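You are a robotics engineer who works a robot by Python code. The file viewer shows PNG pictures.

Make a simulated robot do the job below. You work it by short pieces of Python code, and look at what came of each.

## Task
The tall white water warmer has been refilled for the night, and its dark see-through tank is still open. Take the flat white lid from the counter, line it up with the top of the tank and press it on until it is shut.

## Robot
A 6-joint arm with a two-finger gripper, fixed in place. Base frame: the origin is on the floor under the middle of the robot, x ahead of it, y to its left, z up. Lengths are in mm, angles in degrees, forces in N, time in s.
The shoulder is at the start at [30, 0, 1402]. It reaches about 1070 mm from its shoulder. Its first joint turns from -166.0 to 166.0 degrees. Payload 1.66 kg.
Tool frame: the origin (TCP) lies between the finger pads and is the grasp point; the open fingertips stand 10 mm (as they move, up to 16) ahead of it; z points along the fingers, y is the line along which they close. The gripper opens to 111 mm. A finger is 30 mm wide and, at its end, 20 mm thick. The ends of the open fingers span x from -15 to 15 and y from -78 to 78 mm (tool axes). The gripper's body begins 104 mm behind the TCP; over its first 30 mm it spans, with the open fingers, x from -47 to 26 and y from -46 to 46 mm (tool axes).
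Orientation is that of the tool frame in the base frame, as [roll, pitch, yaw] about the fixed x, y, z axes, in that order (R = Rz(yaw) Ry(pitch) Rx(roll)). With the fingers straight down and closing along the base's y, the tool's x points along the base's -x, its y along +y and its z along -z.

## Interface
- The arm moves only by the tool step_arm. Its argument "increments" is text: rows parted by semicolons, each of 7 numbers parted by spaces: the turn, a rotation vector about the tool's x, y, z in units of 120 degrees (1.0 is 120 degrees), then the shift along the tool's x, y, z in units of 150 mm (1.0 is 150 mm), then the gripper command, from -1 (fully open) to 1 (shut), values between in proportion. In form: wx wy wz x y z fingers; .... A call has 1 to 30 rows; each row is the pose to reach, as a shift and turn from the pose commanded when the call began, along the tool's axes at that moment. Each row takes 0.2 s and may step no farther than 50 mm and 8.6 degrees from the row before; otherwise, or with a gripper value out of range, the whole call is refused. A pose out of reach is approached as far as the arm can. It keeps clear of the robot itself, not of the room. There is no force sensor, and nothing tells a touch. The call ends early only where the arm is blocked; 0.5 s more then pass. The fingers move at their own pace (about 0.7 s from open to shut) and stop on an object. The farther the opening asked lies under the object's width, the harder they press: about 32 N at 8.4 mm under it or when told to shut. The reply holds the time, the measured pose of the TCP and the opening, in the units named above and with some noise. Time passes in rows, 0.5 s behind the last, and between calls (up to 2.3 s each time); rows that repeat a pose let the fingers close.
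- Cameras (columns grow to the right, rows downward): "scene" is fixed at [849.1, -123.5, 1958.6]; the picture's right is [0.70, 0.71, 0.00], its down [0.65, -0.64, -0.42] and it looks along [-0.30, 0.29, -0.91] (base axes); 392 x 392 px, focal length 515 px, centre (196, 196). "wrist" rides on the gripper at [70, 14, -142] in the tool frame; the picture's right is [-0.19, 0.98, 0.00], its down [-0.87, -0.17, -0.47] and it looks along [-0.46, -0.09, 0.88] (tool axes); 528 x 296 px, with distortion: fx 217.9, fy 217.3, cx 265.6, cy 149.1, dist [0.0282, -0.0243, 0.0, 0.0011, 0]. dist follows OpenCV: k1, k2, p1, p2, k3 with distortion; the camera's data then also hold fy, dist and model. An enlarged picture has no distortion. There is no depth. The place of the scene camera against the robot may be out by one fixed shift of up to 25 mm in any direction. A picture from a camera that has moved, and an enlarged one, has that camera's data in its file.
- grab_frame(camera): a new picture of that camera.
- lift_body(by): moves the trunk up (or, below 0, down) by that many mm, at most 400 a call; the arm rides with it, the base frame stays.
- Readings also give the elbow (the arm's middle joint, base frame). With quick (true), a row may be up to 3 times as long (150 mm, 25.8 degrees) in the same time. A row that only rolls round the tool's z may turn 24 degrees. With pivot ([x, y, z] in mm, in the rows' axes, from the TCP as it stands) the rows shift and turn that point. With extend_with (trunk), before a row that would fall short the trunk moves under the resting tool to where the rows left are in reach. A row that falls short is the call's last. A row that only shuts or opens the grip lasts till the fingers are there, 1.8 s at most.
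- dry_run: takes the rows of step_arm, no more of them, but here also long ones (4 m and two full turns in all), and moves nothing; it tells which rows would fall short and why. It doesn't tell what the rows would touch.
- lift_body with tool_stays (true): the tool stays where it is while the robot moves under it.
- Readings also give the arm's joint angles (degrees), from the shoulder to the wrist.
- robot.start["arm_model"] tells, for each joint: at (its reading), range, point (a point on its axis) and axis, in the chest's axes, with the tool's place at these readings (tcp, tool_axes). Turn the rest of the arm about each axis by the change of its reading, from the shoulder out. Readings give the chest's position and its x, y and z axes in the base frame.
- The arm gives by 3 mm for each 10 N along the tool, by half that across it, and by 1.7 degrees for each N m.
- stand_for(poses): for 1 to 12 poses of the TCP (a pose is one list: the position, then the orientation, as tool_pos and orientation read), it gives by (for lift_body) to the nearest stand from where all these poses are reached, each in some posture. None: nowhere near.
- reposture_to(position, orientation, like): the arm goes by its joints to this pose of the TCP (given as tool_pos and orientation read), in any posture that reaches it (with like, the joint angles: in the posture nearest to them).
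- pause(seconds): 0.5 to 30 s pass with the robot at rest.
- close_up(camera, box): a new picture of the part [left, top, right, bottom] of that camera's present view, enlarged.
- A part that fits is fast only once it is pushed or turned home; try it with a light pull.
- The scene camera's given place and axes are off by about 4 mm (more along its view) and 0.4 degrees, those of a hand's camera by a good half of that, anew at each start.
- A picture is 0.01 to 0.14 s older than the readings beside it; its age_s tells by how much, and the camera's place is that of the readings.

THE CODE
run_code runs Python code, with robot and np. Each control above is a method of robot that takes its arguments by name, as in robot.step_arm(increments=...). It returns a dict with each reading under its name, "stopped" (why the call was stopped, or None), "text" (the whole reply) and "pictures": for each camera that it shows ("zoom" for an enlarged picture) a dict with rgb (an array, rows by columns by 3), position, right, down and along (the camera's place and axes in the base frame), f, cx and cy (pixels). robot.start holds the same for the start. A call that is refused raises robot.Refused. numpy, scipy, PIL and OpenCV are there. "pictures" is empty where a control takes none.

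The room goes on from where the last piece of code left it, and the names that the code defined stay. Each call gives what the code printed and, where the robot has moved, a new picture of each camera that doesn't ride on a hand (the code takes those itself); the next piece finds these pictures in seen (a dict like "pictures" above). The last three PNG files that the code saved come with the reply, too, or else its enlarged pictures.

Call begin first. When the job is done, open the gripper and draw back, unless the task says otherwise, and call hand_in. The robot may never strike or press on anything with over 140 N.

Request:
begin()

```text
The code runs in /workdir/runs/start0.
time: 0.0
tool_pos: [483.2, -25.8, 1456.2]
orientation: [180.0, 0.1, -180.0]
width: 110.6
joint angles: [3.4, 2.4, 0.0, 102.0, 0.0, 90.0, -3.4]
elbow: [45.5, 1.4, 1779.4]
trunk travel left (down, up): [-400.0, 190.0]
chest position: [0.0, -1.4, 1401.9]
chest axes: [[1.0, 0.0002, 0.0], [-0.0002, 1.0, 0.0], [0.0, 0.0, 1.0]]
at 0 s; pictures: scene
```

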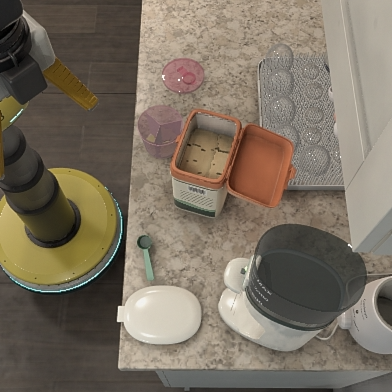

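```python
from PIL import Image
import numpy as np, json
print({k:(v if k!='pictures' else None) for k,v in robot.start.items()})
def save(p,name,s=1):
    im=Image.fromarray(p['rgb'])
    if s!=1: im=im.resize((int(im.width*s),int(im.height*s)),Image.LANCZOS)
    im.save(name)
r=robot.grab_frame(camera='wrist'); print(r['text']); w0=r['pictures']['wrist']; print({k:v for k,v in w0.items() if k!='rgb'})
save(w0,'w0.png',2)
r=robot.close_up(camera='scene',box=[100,260,230,390]); print(r['text']); z0=r['pictures']['zoom']; save(z0,'z0.png');print({k:v for k,v in z0.items() if k!='rgb'})
r=robot.close_up(camera='scene',box=[210,200,392,382]); z1=r['pictures']['zoom']; save(z1,'z1.png'); print(z1['rgb'].shape)
```

```text
{'stopped': None, 'text': 'time: 0.0\ntool_pos: [483.2, -25.8, 1456.2]\norientation: [180.0, 0.1, -180.0]\nwidth: 110.6\njoint angles: [3.4, 2.4, 0.0, 102.0, 0.0, 90.0, -3.4]\nelbow: [45.5, 1.4, 1779.4]\ntrunk travel left (down, up): [-400.0, 190.0]\nchest position: [0.0, -1.4, 1401.9]\nchest axes: [[1.0, 0.0002, 0.0], [-0.0002, 1.0, 0.0], [0.0, 0.0, 1.0]]', 'time': 0.0, 'tool_pos': [483.2, -25.8, 1456.2], 'orientation': [180.0, 0.1, -180.0], 'width': 110.6, 'joint angles': [3.4, 2.4, 0.0, 102.0, 0.0, 90.0, -3.4], 'elbow': [45.5, 1.4, 1779.4], 'trunk travel left (down, up)': [-400.0, 190.0], 'chest position': [0.0, -1.4, 1401.9], 'chest axes': [[1.0, 0.0002, 0.0], [-0.0002, 1.0, 0.0], [0.0, 0.0, 1.0]], 'pictures': None, 'arm_model': {'at': [3.42, 2.42, 0.0, 102.0, 0.0, 90.0, -3.43], 'range': [[-164.0, 164.0], [-52.0, 84.0], [0.0, 0.0], [28.0, 167.0], [-164.0, 164.0], [-115.0, 115.0], [-172.0, 172.0]], 'point': [[30.0, 0.0, -167.5], [30.0, 0.0, 0.0], [34.7, -0.3, 112.2], [45.8, -0.9, 374.1], [383.2, -21.1, 302.2], [483.0, -27.1, 302.2], [483.0, -27.1, 237.2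]], 'axis': [[0.0, 0.0, -1.0], [0.0, 0.0, 0.0], [0.0, 0.0, 0.0], [0.0, 0.0, 0.0], [0.9982, -0.0597, 0.0], [0.0597, 0.9982, -0.0001], [0.0001, -0.0001, -1.0]], 'slides': [False, False, False, False, False, False, False], 'tcp': [483.1, -27.1, 52.4], 'tool_axes': [[-1.0, -0.0002, -0.0001], [-0.0002, 1.0, -0.0001], [0.0001, -0.0001, -1.0]]}}
taken
{'position': array([ 412.7,  -12.8, 1596.9]), 'right': array([ 1.899e-01,  9.818e-01, -3.000e-04]), 'down': array([ 0.8654, -0.1673,  0.4723]), 'along': array([ 0.4636, -0.09  , -0.8814]), 'f': 217.9, 'cx': 265.6, 'cy': 149.1, 'fy': 217.3, 'dist': array([ 0.0282, -0.0243,  0.    ,  0.0011,  0.    ]), 'model': 'radial', 'age_s': 0.109}
3.02 times; it has an f, cx and cy of its own
{'position': array([ 849.1, -123.5, 1958.6]), 'right': array([0.7033, 0.7109, 0.    ]), 'down': array([ 0.6456, -0.6388, -0.4185]), 'along': array([-0.2975,  0.2943, -0.9082]), 'f': 1554.1, 'cx': 289.5, 'cy': -193.0, 'age_s': 0.099}
(392, 392, 3)
at 0 s; pictures: w0.png, z0.png, z1.png
```

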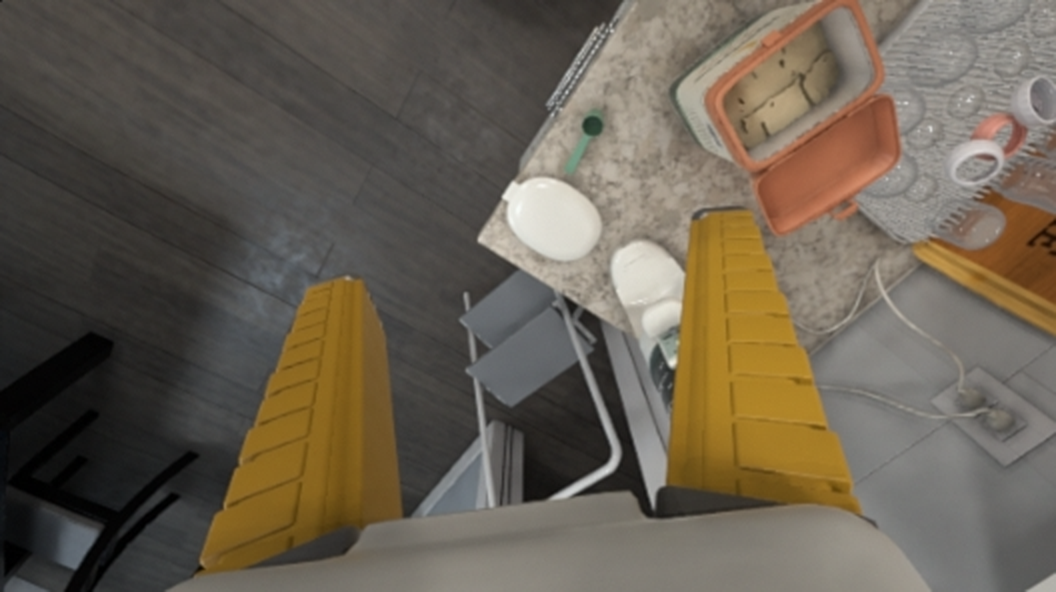

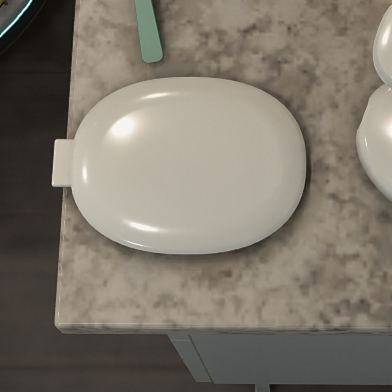

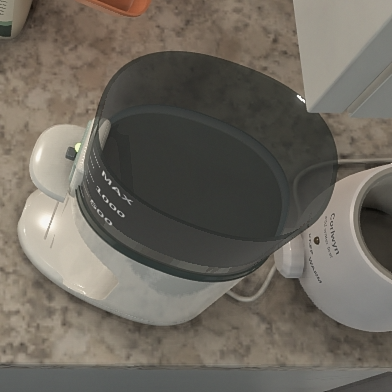

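```python
import cv2
from scipy.spatial.transform import Rotation as Rot
np.set_printoptions(precision=2,suppress=True,linewidth=150)
def ray(p,u,v):
    if 'dist' in p and p.get('dist') is not None:
        K=np.array([[p['f'],0,p['cx']],[0,p.get('fy',p['f']),p['cy']],[0,0,1.]])
        x,y=cv2.undistortPoints(np.array([[[u,v]]],float),K,np.array(p['dist'],float))[0,0]
    else:
        x=(u-p['cx'])/p['f']; y=(v-p['cy'])/p.get('fy',p['f'])
    d=np.array(p['along'])+x*np.array(p['right'])+y*np.array(p['down'])
    return np.array(p['position'],float),d/np.linalg.norm(d)
def atz(p,u,v,z):
    o,d=ray(p,u,v); return o+d*(z-o[2])/d[2]
def proj(p,P):
    P=np.atleast_2d(P)-np.array(p['position'])
    c=np.stack([P@np.array(p['right']),P@np.array(p['down']),P@np.array(p['along'])],1)
    x=c[:,0]/c[:,2];y=c[:,1]/c[:,2]
    if p.get('dist') is not None:
        k1,k2,p1,p2,k3=p['dist']; r2=x*x+y*y; s=1+k1*r2+k2*r2*r2+k3*r2**3
        x,y=x*s+2*p1*x*y+p2*(r2+2*x*x), y*s+p1*(r2+2*y*y)+2*p2*x*y
    return np.stack([x*p['f']+p['cx'],y*p.get('fy',p['f'])+p['cy']],1)
def tri(obs):
    A=np.zeros((3,3));b=np.zeros(3);rs=[]
    for p,u,v in obs:
        o,d=ray(p,u,v);M=np.eye(3)-np.outer(d,d);A+=M;b+=M@o;rs.append((o,M))
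    X=np.linalg.solve(A,b)
    return X,[round(float(np.linalg.norm(M@(X-o))),1) for o,M in rs]
s0=robot.start['pictures']['scene']
print('lid',tri([(z0,189,166),(w0,277,109.5)]))
print('counter corner',tri([(z0,56,330),(w0,239,119.5)]))
print('spoon end',tri([(z0,152,62),(w0,284.5,87)]))
print('spoon cup',tri([(s0,146,241),(w0,296,61.5)]))
r=robot.close_up(camera='scene',box=[270,120,392,242]); z2=r['pictures']['zoom']; save(z2,'z2.png',2)
r=robot.close_up(camera='wrist',box=[230,70,330,170]); z3=r['pictures']['zoom']; save(z3,'z3.png',2);print(z3['rgb'].shape)
save(s0,'s0.png',3)
```

```text
lid (array([643.15, -17.7 , 892.15]), [1.2, 1.2])
counter corner (array([ 657.55, -153.12,  880.4 ]), [1.4, 1.4])
spoon end (array([573.32,  15.34, 896.39]), [1.2, 1.2])
spoon cup (array([504.87,  62.52, 908.25]), [2.5, 2.5])
(296, 528, 3)
at 0 s; pictures: z2.png, z3.png, s0.png
```

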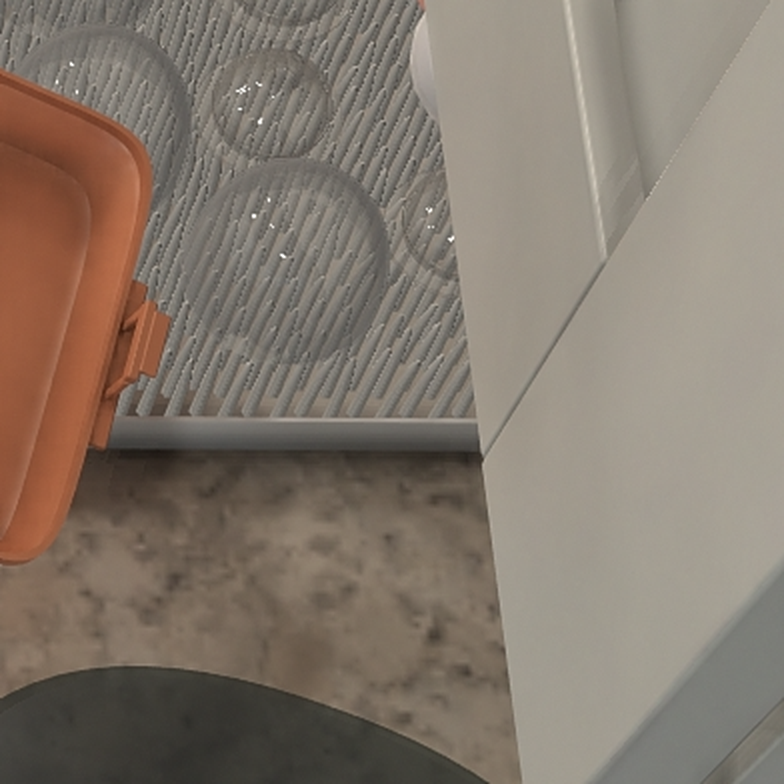

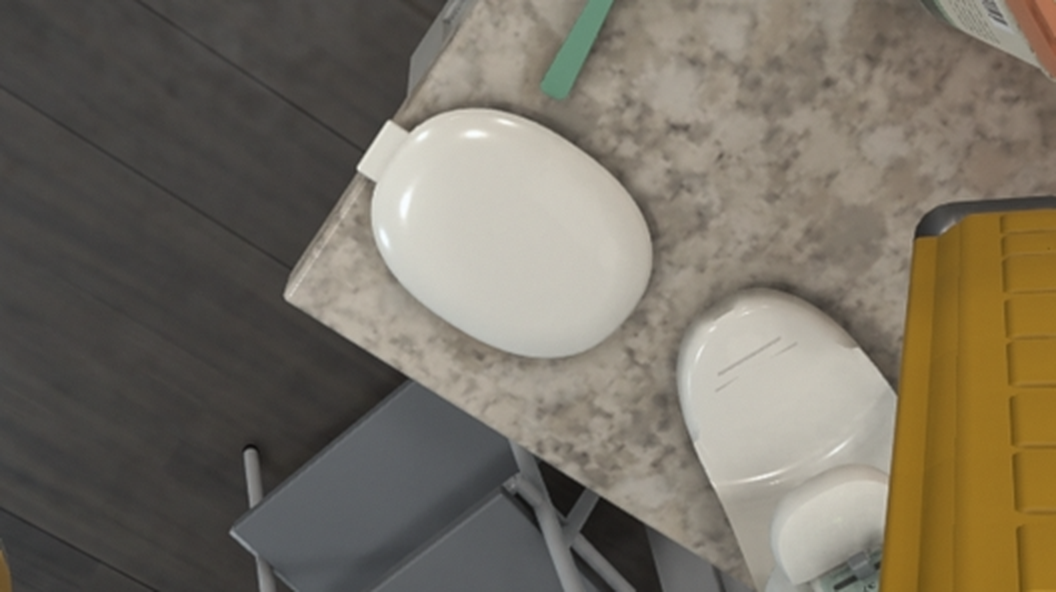

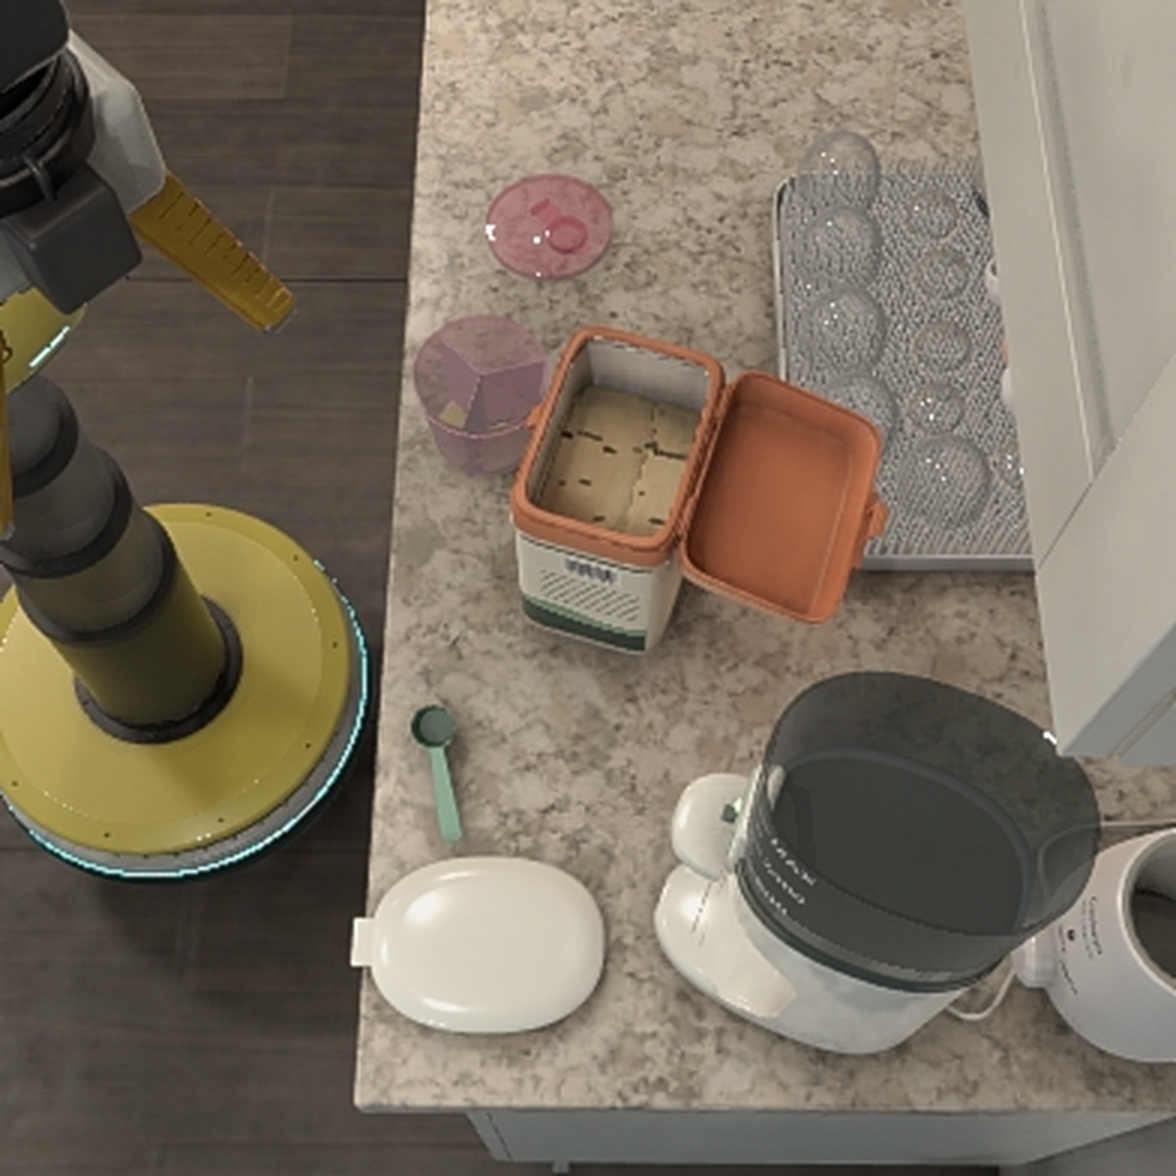

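```python
def Rof(rpy): return Rot.from_euler('xyz',rpy,degrees=True).as_matrix()
def rpy(R): return Rot.from_matrix(R).as_euler('xyz',degrees=True)
def nrm(v): v=np.array(v,float); return v/np.linalg.norm(v)
def Rzx(z,x):
    z=nrm(z); x=np.array(x,float); x=nrm(x-z*(x@z)); return np.stack([x,np.cross(z,x),z],1)
ST={'p':np.array(robot.start['tool_pos'],float),'R':Rof(robot.start['orientation']),'g':-1.0}
def rows_to(wps,g=None,step=40,astep=7.0,hold=0):
    p0,R0=ST['p'],ST['R']; g=ST['g'] if g is None else g
    rows=[];pa,Ra=p0,R0
    for p,R in wps:
        p=np.array(p,float)
        rv=Rot.from_matrix(Ra.T@R).as_rotvec()
        n=max(1,int(np.ceil(max(np.linalg.norm(p-pa)/step,np.degrees(np.linalg.norm(rv))/astep))))
        for i in range(1,n+1):
            s=i/n; pi=pa+(p-pa)*s; Ri=Ra@Rot.from_rotvec(rv*s).as_matrix()
            rows.append((pi,Ri,g))
        pa,Ra=p,R
    rows+= [rows[-1]]*hold
    return rows
def fmt(rows,p0,R0):
    out=[]
    for p,R,g in rows:
        w=np.degrees(Rot.from_matrix(R0.T@R).as_rotvec())/120; t=R0.T@(p-p0)/150
        out.append(' '.join('%.5f'%a for a in [*w,*t,g]))
    return '; '.join(out)
LAST={}
def show(r):
    print('t',r.get('time'),'pos',r['tool_pos'],'rpy',r['orientation'],'w',r['width'],'J',r.get('joint angles'),'elbow',r.get('elbow'),'stopped',r['stopped'])
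def run(rows,verbose=True):
    global LAST
    for i in range(0,len(rows),30):
        ch=rows[i:i+30]
        r=robot.step_arm(increments=fmt(ch,ST['p'],ST['R'])); LAST=r
        ST['p'],ST['R'],ST['g']=ch[-1][0].copy(),ch[-1][1].copy(),ch[-1][2]
        e=np.array(r['tool_pos'])-ST['p']; ea=np.degrees(Rot.from_matrix(Rof(r['orientation'])@ST['R'].T).as_rotvec())
        if verbose: show(r); print('   err',e,ea)
        if r['stopped']:
            print('STOPPED',r['text']); sync(r); return r
    return r
def sync(r): ST['p']=np.array(r['tool_pos'],float); ST['R']=Rof(r['orientation'])
def move(p,R=None,g=None,**k):
    v=k.pop('verbose',True)
    return run(rows_to([(p,ST['R'] if R is None else R)],g,**k),v)
def dry(wps):
    rows=rows_to(wps,step=150,astep=25)
    r=robot.dry_run(increments=fmt(rows,ST['p'],ST['R'])); print(r['text']); return r
def wr(name=None,s=2):
    p=robot.grab_frame(camera='wrist')['pictures']['wrist']
    if name: save(p,name,s)
    return p
def cu(cam,box,name=None,s=2):
    p=robot.close_up(camera=cam,box=[int(b) for b in box])['pictures']['zoom']
    if name: save(p,name,s)
    return p
R1=Rzx([0.75,0.35,-0.55],[0,0,-1])
dry([([520,-20,1400],R1)])
```

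```text
every row is in reach
at 0 s; pictures: scene
```

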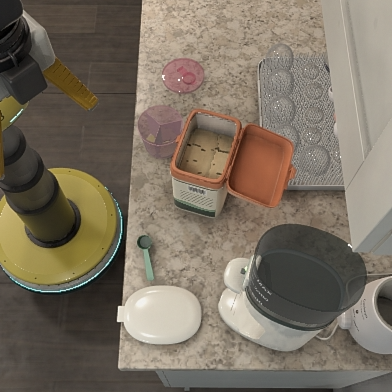

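```python
move([520,-20,1400],R1)
w1=wr()
Image.fromarray(w1['rgb']).resize((1056,592),Image.LANCZOS).save('w1.png')
```

```text
t 2.4 pos [520.4, -22.4, 1398.6] rpy [179.7, 56.3, -155.3] w 110.6 J [20.1, -4.5, 0.0, 133.7, 46.8, 53.9, -60.9] elbow [3.3, 8.4, 1777.8] stopped None
   err [ 0.4 -2.4 -1.4] [ 0.11  0.16 -0.07]
at 2 s; pictures: scene, w1.png
```

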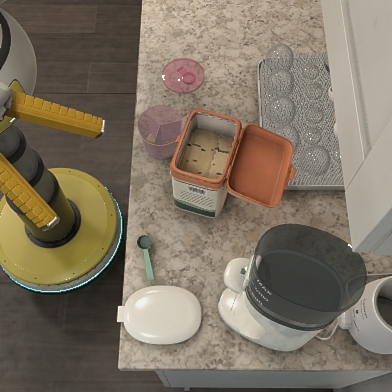

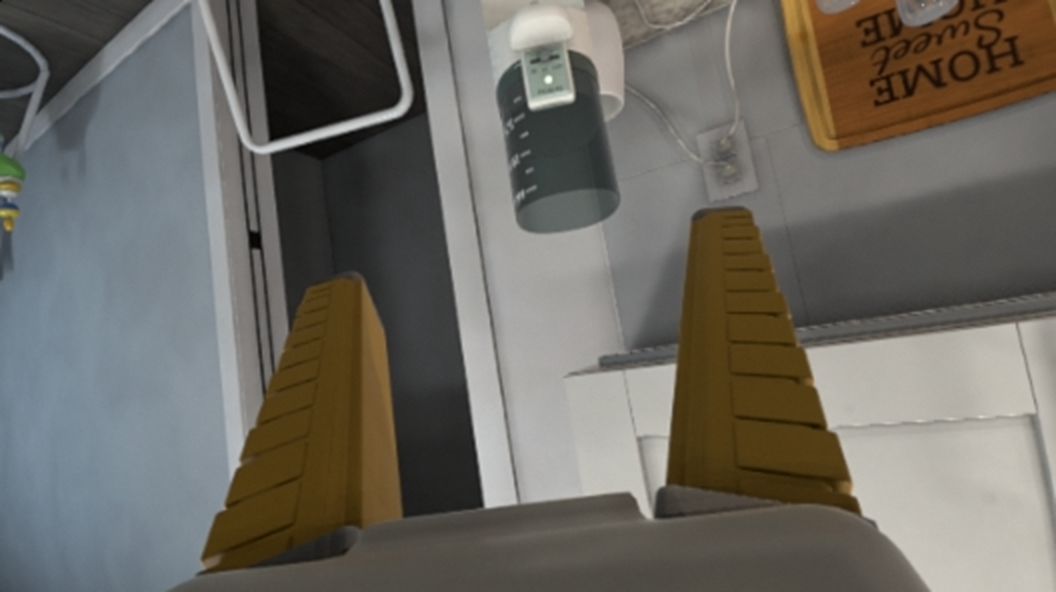

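```python
print('cab corner',tri([(z1,308,112),(w1,282,188)]))
print('cab door gap',tri([(z2,241.5,229),(w1,312,185.5)]))
t1=cu('wrist',[230,0,340,130],'t1.png')
ts=cu('scene',[240,210,375,345],'ts.png',3)
```

```text
cab corner (array([ 840.75,  111.54, 1459.55]), [3.9, 3.9])
cab door gap (array([ 791.56,  159.79, 1461.03]), [4.9, 4.9])
at 2 s; pictures: t1.png, ts.png
```

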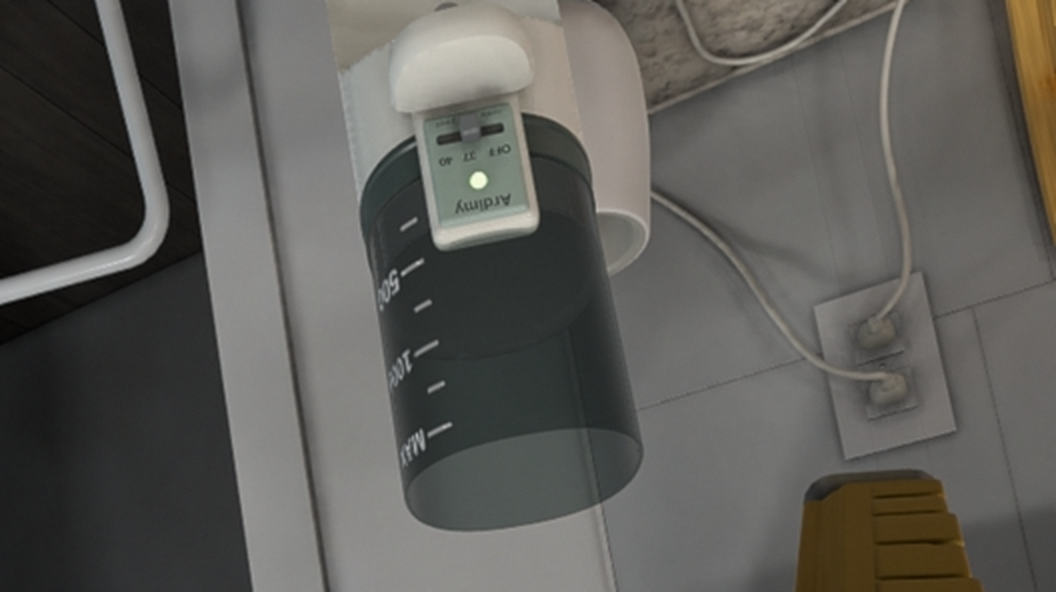

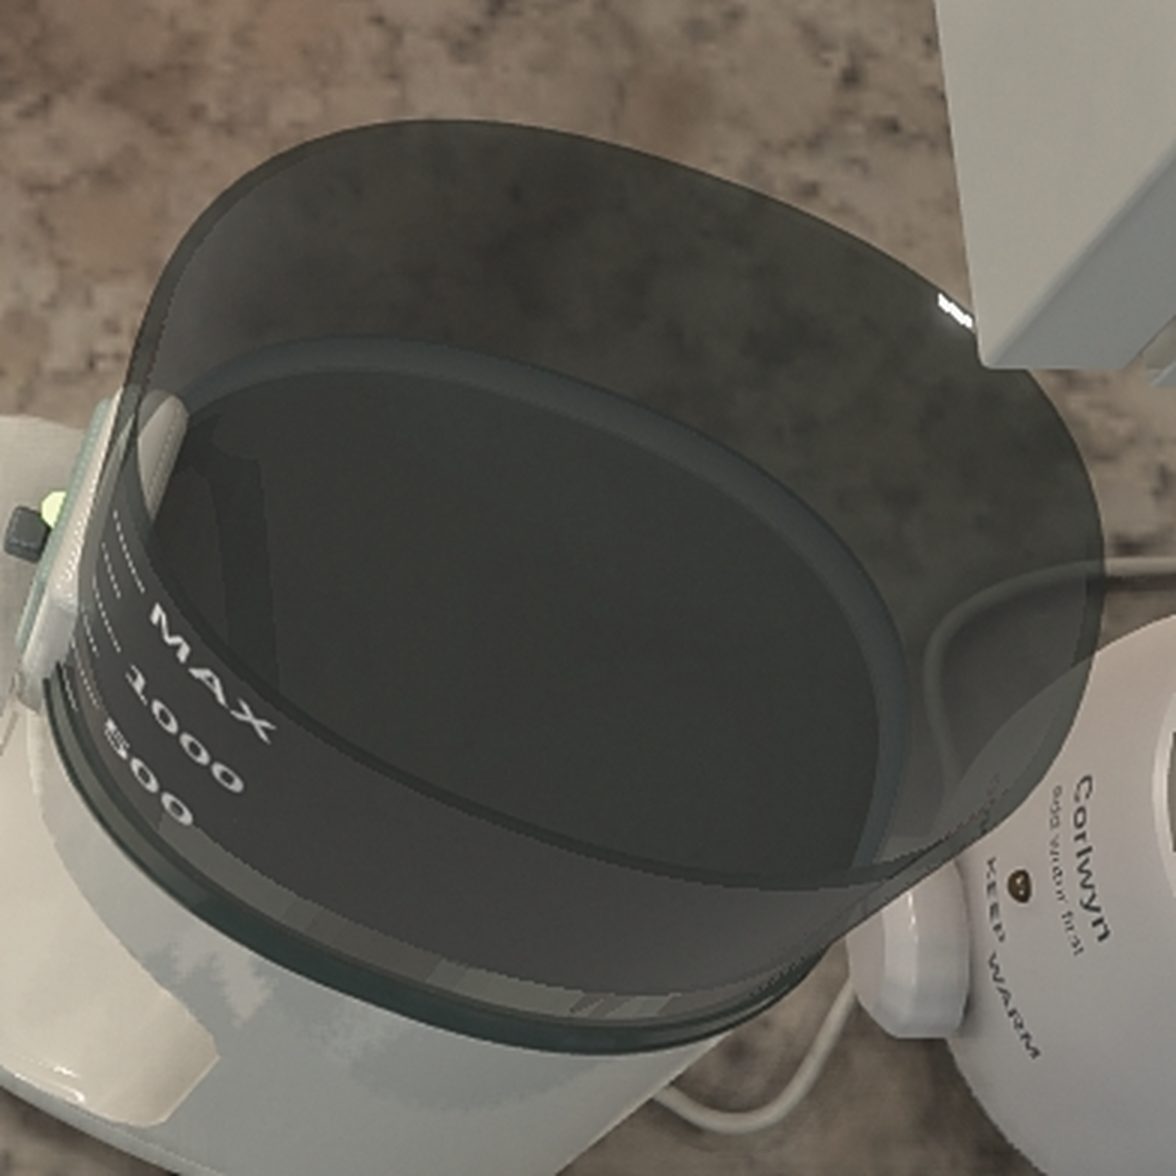

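```python
def hd(h,pitch): 
    h=np.radians(h);p=np.radians(pitch); return np.array([np.cos(h)*np.cos(p),np.sin(h)*np.cos(p),-np.sin(p)])
def Rv(h,pitch): return Rzx(hd(h,pitch),-hd(h,0)+np.array([0,0,-1.0]))
def zoom_at(w,P,half,name=None,s=2):
    u,v=proj(w,P)[0]; hw=half*528/296
    l=min(max(u-hw,0),528-2*hw); t=min(max(v-half,0),296-2*half)
    return cu('wrist',[l,t,l+2*hw,t+2*half],name,s)
TC=np.array([808,150,1225.])
move([640,70,1370],Rv(25,55))
w2=wr('w2.png'); t2=zoom_at(w2,TC,45,'t2.png')
```

```text
t 3.7 pos [640.4, 68.9, 1366.5] rpy [179.9, 34.7, -155.3] w 110.6 J [-1.1, 14.6, 0.0, 124.0, 15.7, 58.6, -28.2] elbow [125.5, 2.8, 1765.7] stopped None
   err [ 0.4 -1.1 -3.5] [-0.05  0.31 -0.24]
at 4 s; pictures: scene, w2.png, t2.png
```

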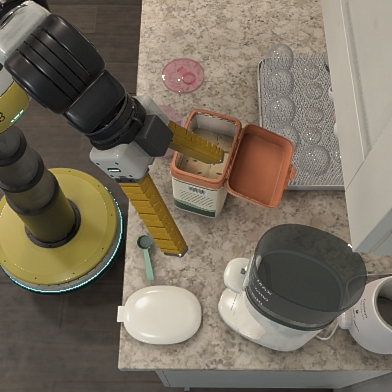

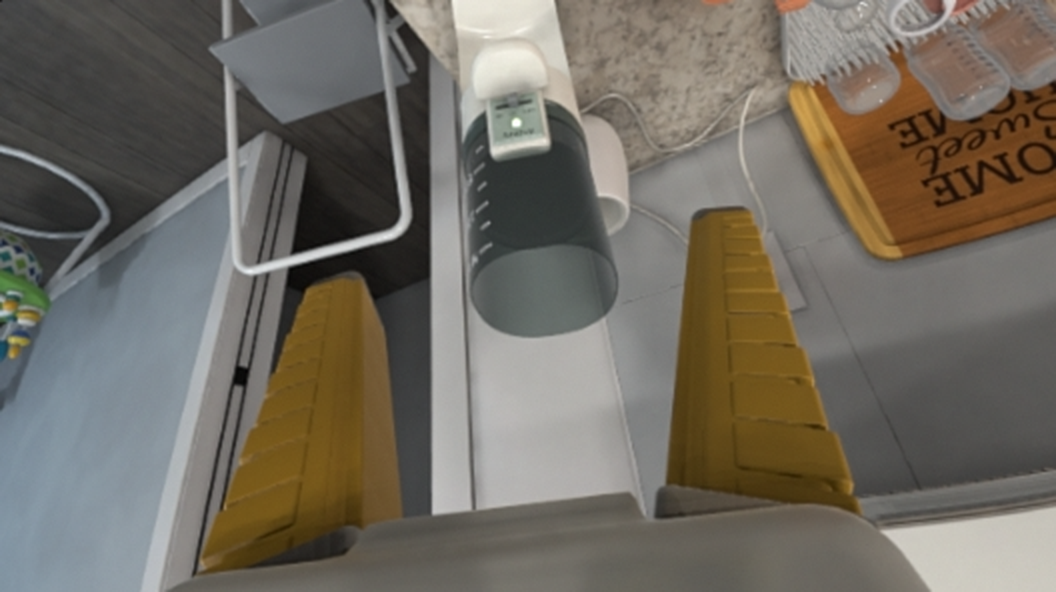

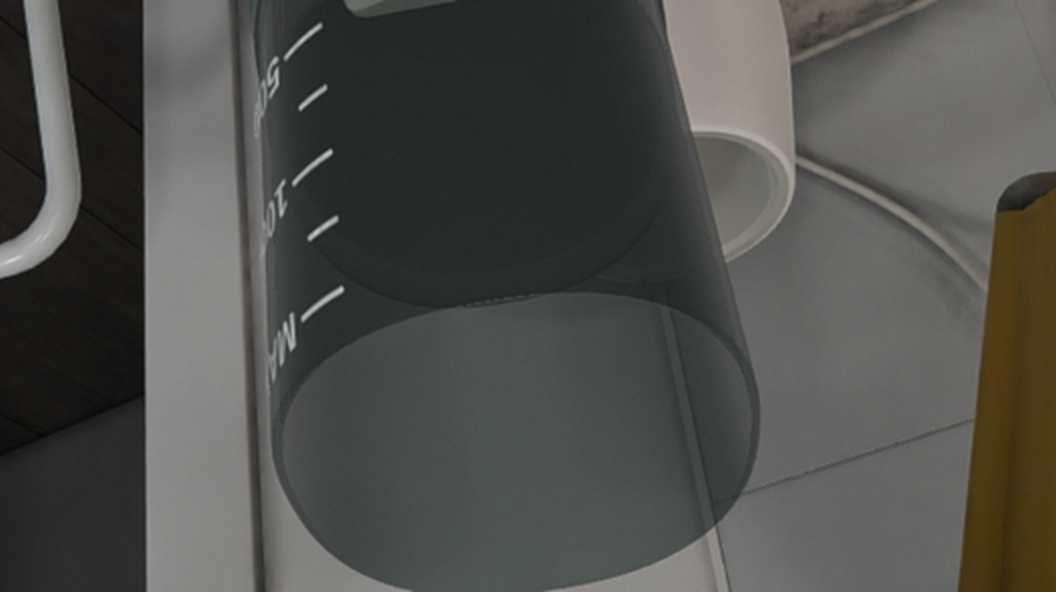

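```python
X,e=tri([(w2,272,145),(w1,283.5,105),(ts,615/3,503/3)]);print(X,e)
print(tri([(w2,272,145),(w1,283.5,105)]))
TC=X
t2=zoom_at(w2,TC,36,'t2.png')
move([700,-70,1400],Rv(70,55))
w3=wr('w3.png'); t3=zoom_at(w3,TC,45,'t3.png')
```

```text
[ 810.97  138.6  1271.51] [3.1, 4.3, 3.8]
(array([ 787.12,  130.05, 1282.48]), [1.0, 1.0])
t 5.6 pos [700.1, -71.2, 1399.2] rpy [179.8, 35.0, -109.9] w 110.6 J [18.3, 36.8, 0.0, 106.5, 34.9, 89.3, -88.7] elbow [244.6, -69.9, 1704.1] stopped None
   err [ 0.1 -1.2 -0.8] [0.06 0.15 0.21]
at 6 s; pictures: scene, t2.png, w3.png, t3.png
```

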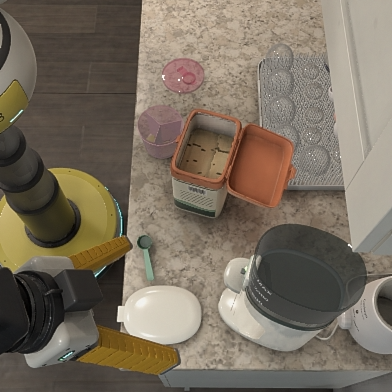

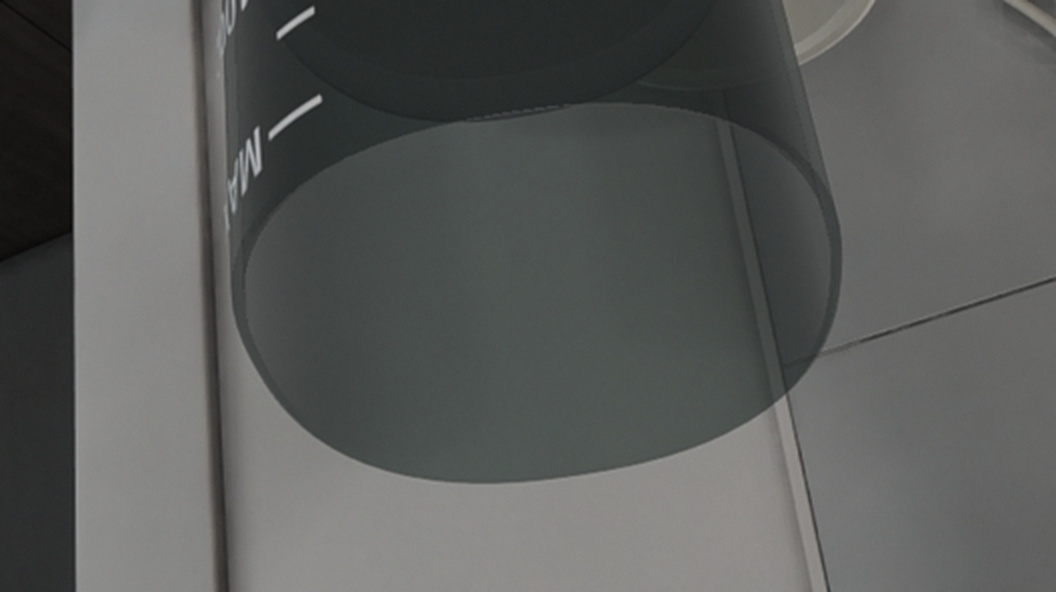

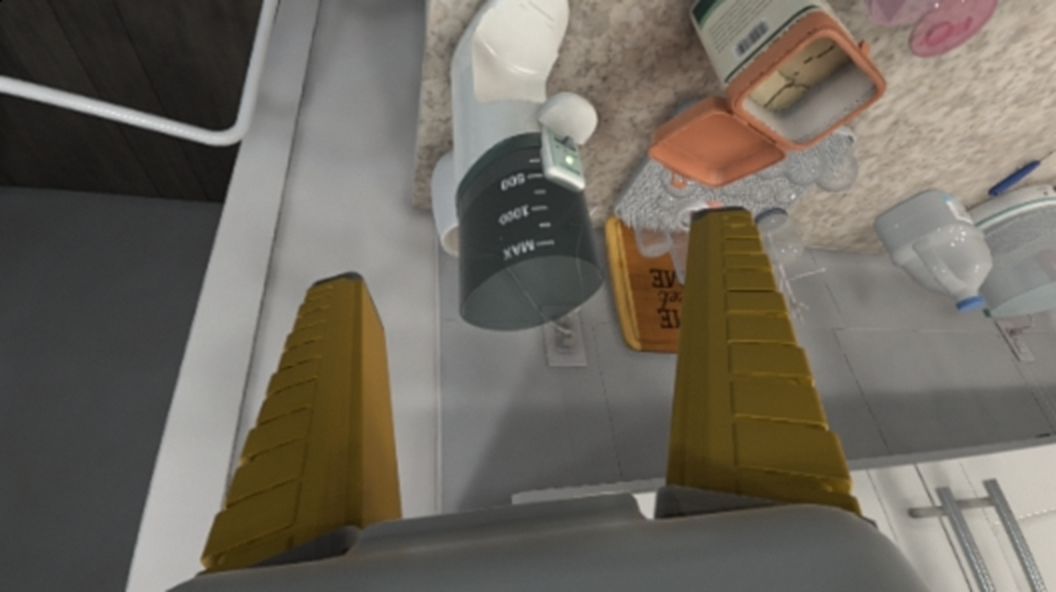

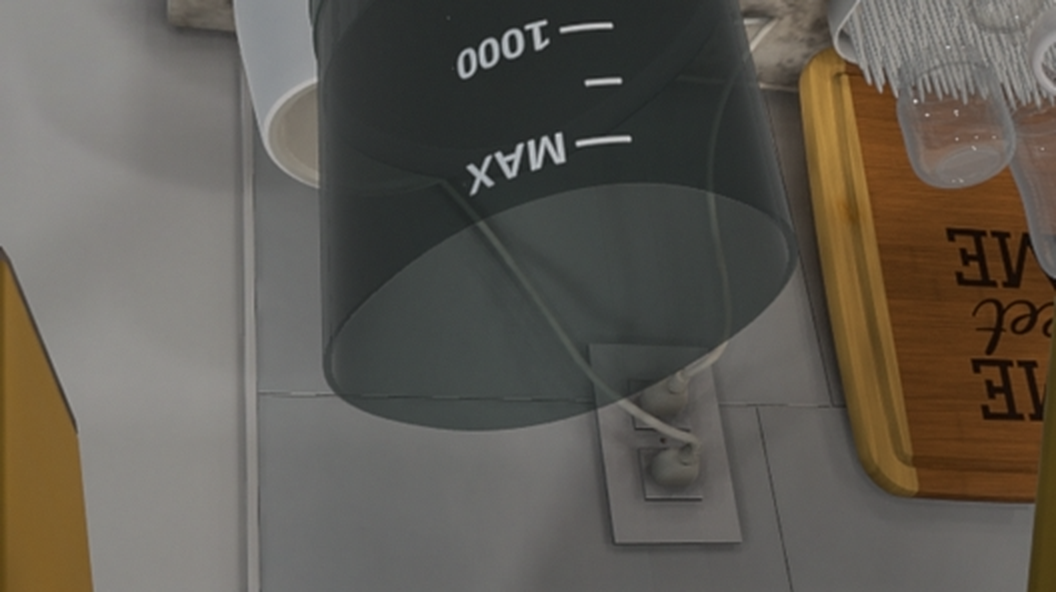

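```python
move([600,60,1420],Rv(25,60),verbose=False)
move([590,220,1400],Rv(-20,55))
w4=wr('w4.png'); t4=zoom_at(w4,TC,42,'t4.png')
move([660,50,1450],Rv(30,80))
w5=wr(); t5=zoom_at(w5,TC,42,'t5.png')
```

```text
t 9.7 pos [589.5, 217.6, 1397.7] rpy [-180.0, 35.2, 160.0] w 110.6 J [-32.2, 15.0, 0.0, 118.1, -29.1, 69.4, 57.6] elbow [111.7, 52.9, 1764.7] stopped None
   err [-0.5 -2.4 -2.3] [-0.07 -0.19 -0.  ]
t 11.8 pos [659.7, 48.1, 1448.9] rpy [179.8, 10.1, -150.0] w 110.6 J [-2.4, 23.7, 0.0, 98.4, 5.0, 81.1, -28.2] elbow [180.3, 6.7, 1745.4] stopped None
   err [-0.3 -1.9 -1.1] [0.22 0.01 0.03]
at 12 s; pictures: scene, w4.png, t4.png, t5.png
```

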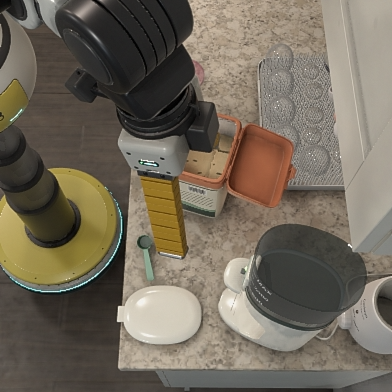

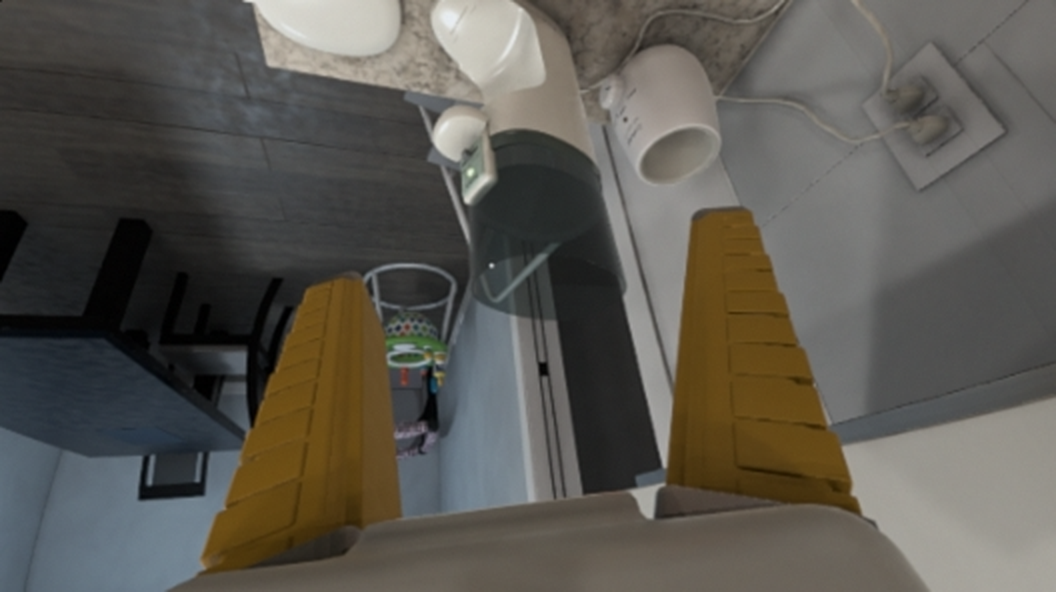

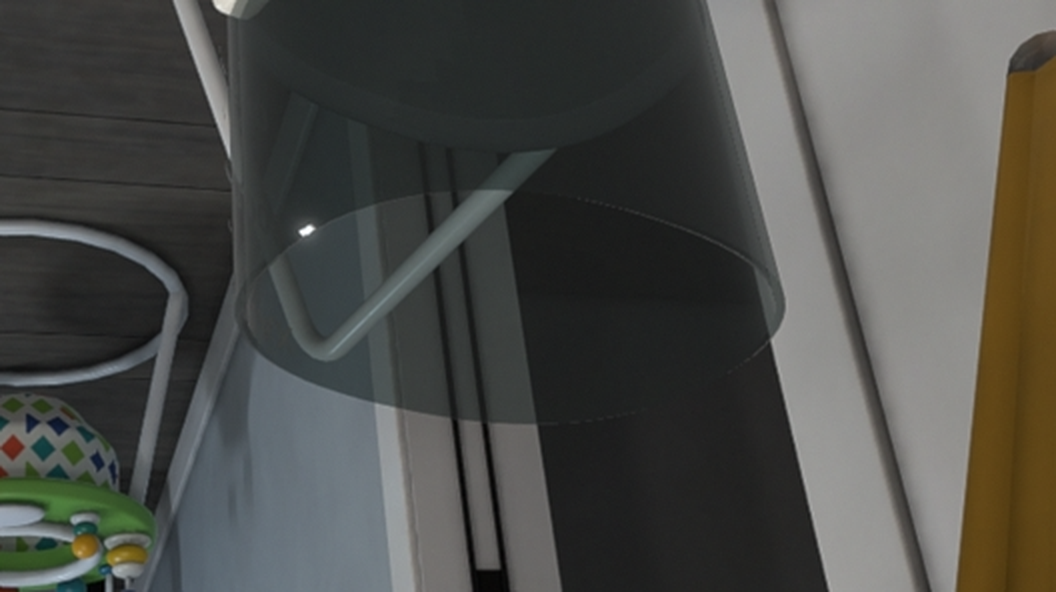

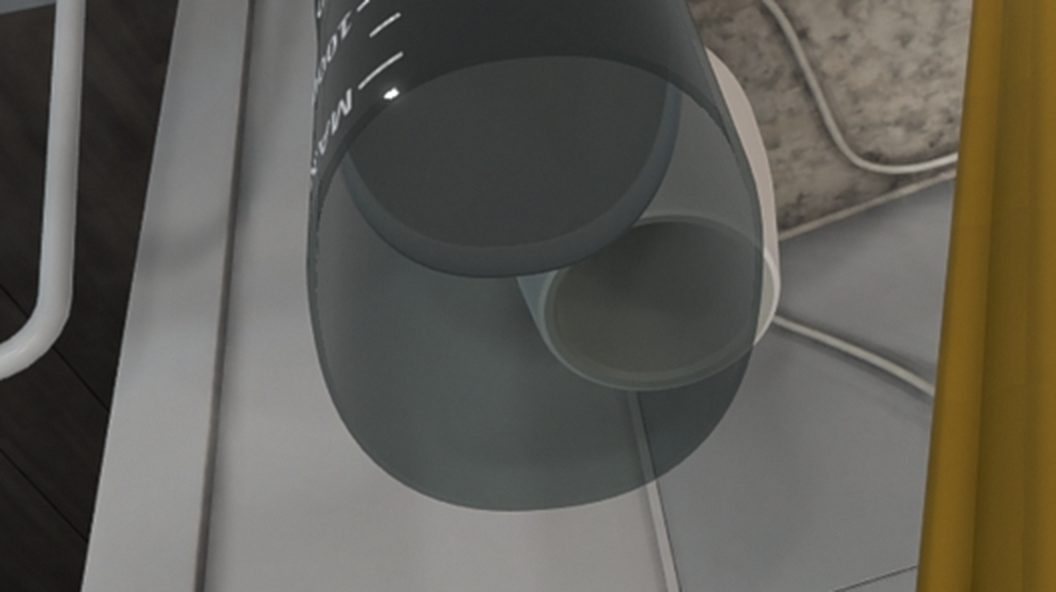

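```python
from scipy.optimize import least_squares
from scipy import ndimage as ndi
from PIL import ImageDraw
def sup(a,b,n,N=360):
    t=np.linspace(0,2*np.pi,N,endpoint=False);c,s=np.cos(t),np.sin(t)
    r=(np.abs(c/a)**n+np.abs(s/b)**n)**(-1/n)
    return np.stack([r*c,r*s,0*t],1)
def Rz(d): return Rot.from_euler('z',d,degrees=True).as_matrix()
def ring(cx,cy,z,yaw,a,b,n,N=360): return sup(a,b,n,N)@Rz(yaw).T+[cx,cy,z]
def sdist(C,pts):
    # signed distance of pts to closed polyline C
    T=np.roll(C,-1,0)-np.roll(C,1,0);T/=np.linalg.norm(T,axis=1)[:,None];Nn=np.stack([T[:,1],-T[:,0]],1)
    D=pts[:,None]-C[None];i=np.argmin((D**2).sum(2),1)
    return (D[np.arange(len(pts)),i]*Nn[i]).sum(1)
def P2(l,s=2): return (np.array(l,float)+0.5)/s-0.5
obs=[(t2,'o',P2([(232,290),(262,378),(320,440),(400,474),(490,484),(600,473),(700,443),(790,390),(832,325),(842,250)])),
(t2,'i',P2([(246,260),(290,193),(380,143),(620,103),(720,117),(790,160),(829,240)])),
(t3,'o',P2([(323,365),(350,404),(420,426),(490,431),(570,417),(660,385),(760,317),(798,250)])),
(t3,'i',P2([(335,350),(400,272),(500,213),(600,186),(680,185),(760,211),(788,250)])),
(t4,'o',P2([(236,310),(270,360),(350,398),(450,419),(540,424),(630,413),(760,350),(785,305)])),
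(t4,'i',P2([(250,290),(330,216),(420,193),(580,198),(680,226),(750,265)])),
(t5,'o',P2([(307,270),(325,380),(380,465),(450,502),(520,511),(620,495),(700,445),(745,375)])),
(t5,'i',P2([(330,180),(420,85),(500,61),(600,57),(680,83),(740,160)])),
]
obs_s=[(ts,'o',P2([(450,119),(330,133),(220,196),(152,300),(600,138),(800,207),(1060,402),(1104,550),(1070,735),(1000,826)],3))]
def res(q,ob):
    out=[]
    for p,k,pts in ob:
        t=0 if k=='o' else q[7]
        C=proj(p,ring(q[0],q[1],q[2],q[3],q[4]-t,q[5]-t,q[6],720))
        out.append(sdist(C,pts)*np.linalg.norm(p['position']-q[:3])/p['f'])
    return np.concatenate(out)
f=least_squares(res,[805,135,1275,22,85,62,2.5,2.5],args=(obs,),loss='soft_l1',f_scale=.5);TQ=f.x;print(TQ,np.std(f.fun))
print(res(TQ,obs_s))
def over(p,curves,name=None,s=2,cols=['red','lime','cyan','yellow','magenta'],dots=True):
    im=Image.fromarray(p['rgb']);im=im.resize((im.width*s,im.height*s),Image.LANCZOS);d=ImageDraw.Draw(im)
    for i,C in enumerate(curves):
        for u,v in (proj(p,C)+0.5)*s-0.5: d.ellipse([u-.8,v-.8,u+.8,v+.8],fill=cols[i%len(cols)])
    if name: im.save(name)
    return im
def grid(ims,name,nc=2):
    w=max(i.width for i in ims);h=max(i.height for i in ims);nr=(len(ims)+nc-1)//nc
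    G=Image.new('RGB',(w*nc,h*nr))
    for k,i in enumerate(ims): G.paste(i,((k%nc)*w,(k//nc)*h))
    G.save(name)
RO=ring(*TQ[:7],90)
grid([over(p,[RO]) for p in (t2,t3,t4,t5)],'g.png')
over(ts,[RO],'tso.png')
```

```text
code9:7: RuntimeWarning: divide by zero encountered in power
  r=(np.abs(c/a)**n+np.abs(s/b)**n)**(-1/n)
code9:8: RuntimeWarning: invalid value encountered in multiply
  return np.stack([r*c,r*s,0*t],1)
code9:10: RuntimeWarning: invalid value encountered in matmul
  def ring(cx,cy,z,yaw,a,b,n,N=360): return sup(a,b,n,N)@Rz(yaw).T+[cx,cy,z]
[ 804.05  137.52 1281.34   23.29   79.36   59.42    2.21    2.7 ] 0.9827549062519689
[ 9.85  9.61  9.05  7.13  9.32  8.22  2.21 -0.02 -4.43 -7.18]
at 12 s; pictures: tso.png
```

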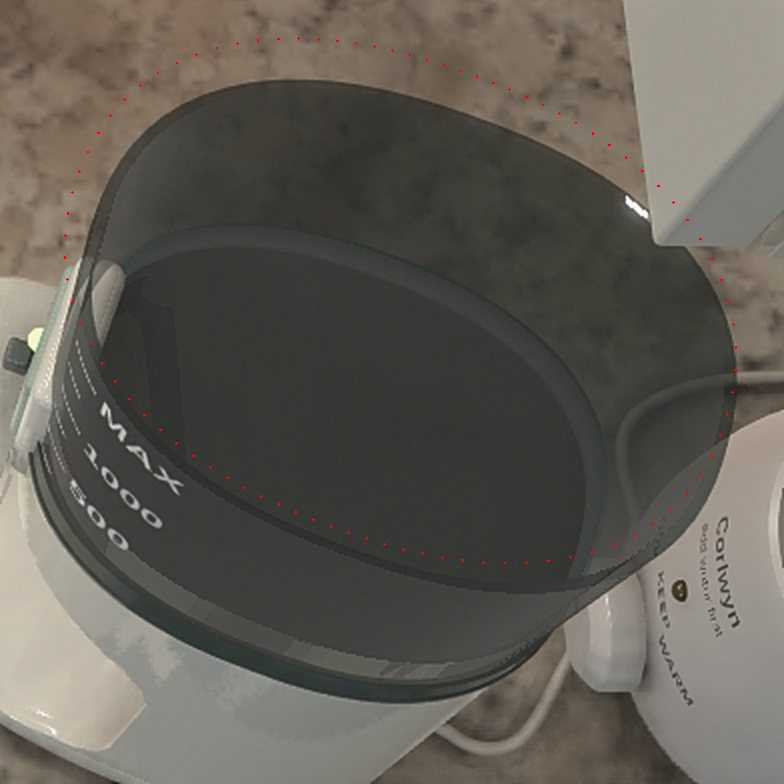

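View /workdir/runs/start0/g.png

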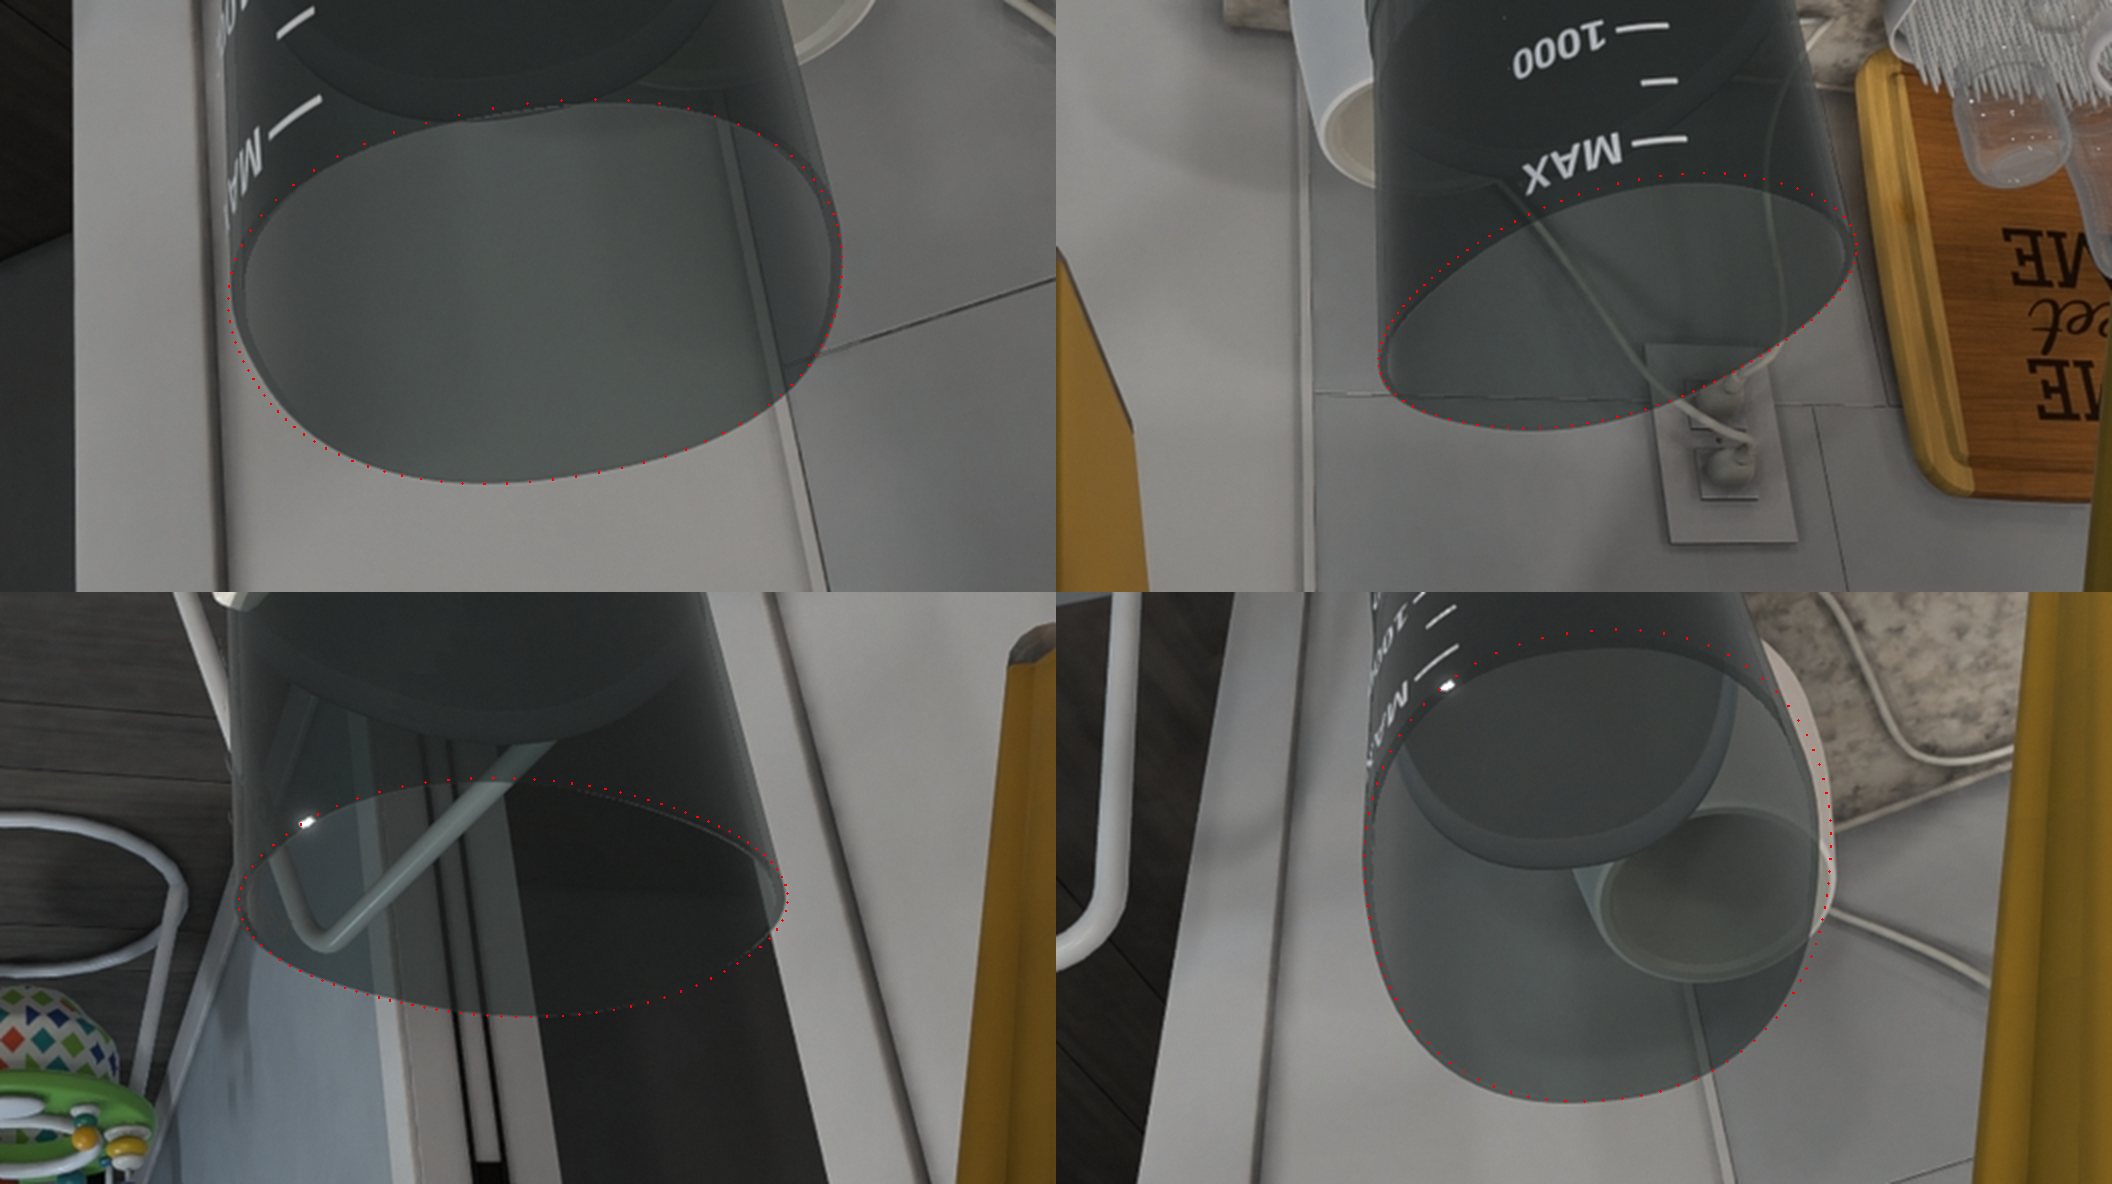

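```python
LC=np.array([643,-18,900.])
move([560,-80,1330],Rv(45,88),verbose=False)
move([580,-80,1050],Rv(45,88))
wl1=wr('wl1.png'); l1=zoom_at(wl1,LC,62,'l1.png')
```

```text
t 15.6 pos [576.8, -80.1, 1045.6] rpy [-179.9, 1.9, -135.2] w 110.6 J [9.1, 55.9, 0.0, 156.6, 1.5, 88.7, -54.0] elbow [336.2, -49.6, 1612.7] stopped None
   err [-3.2 -0.1 -4.4] [-0.14  0.   -0.2 ]
at 16 s; pictures: scene, wl1.png, l1.png
```

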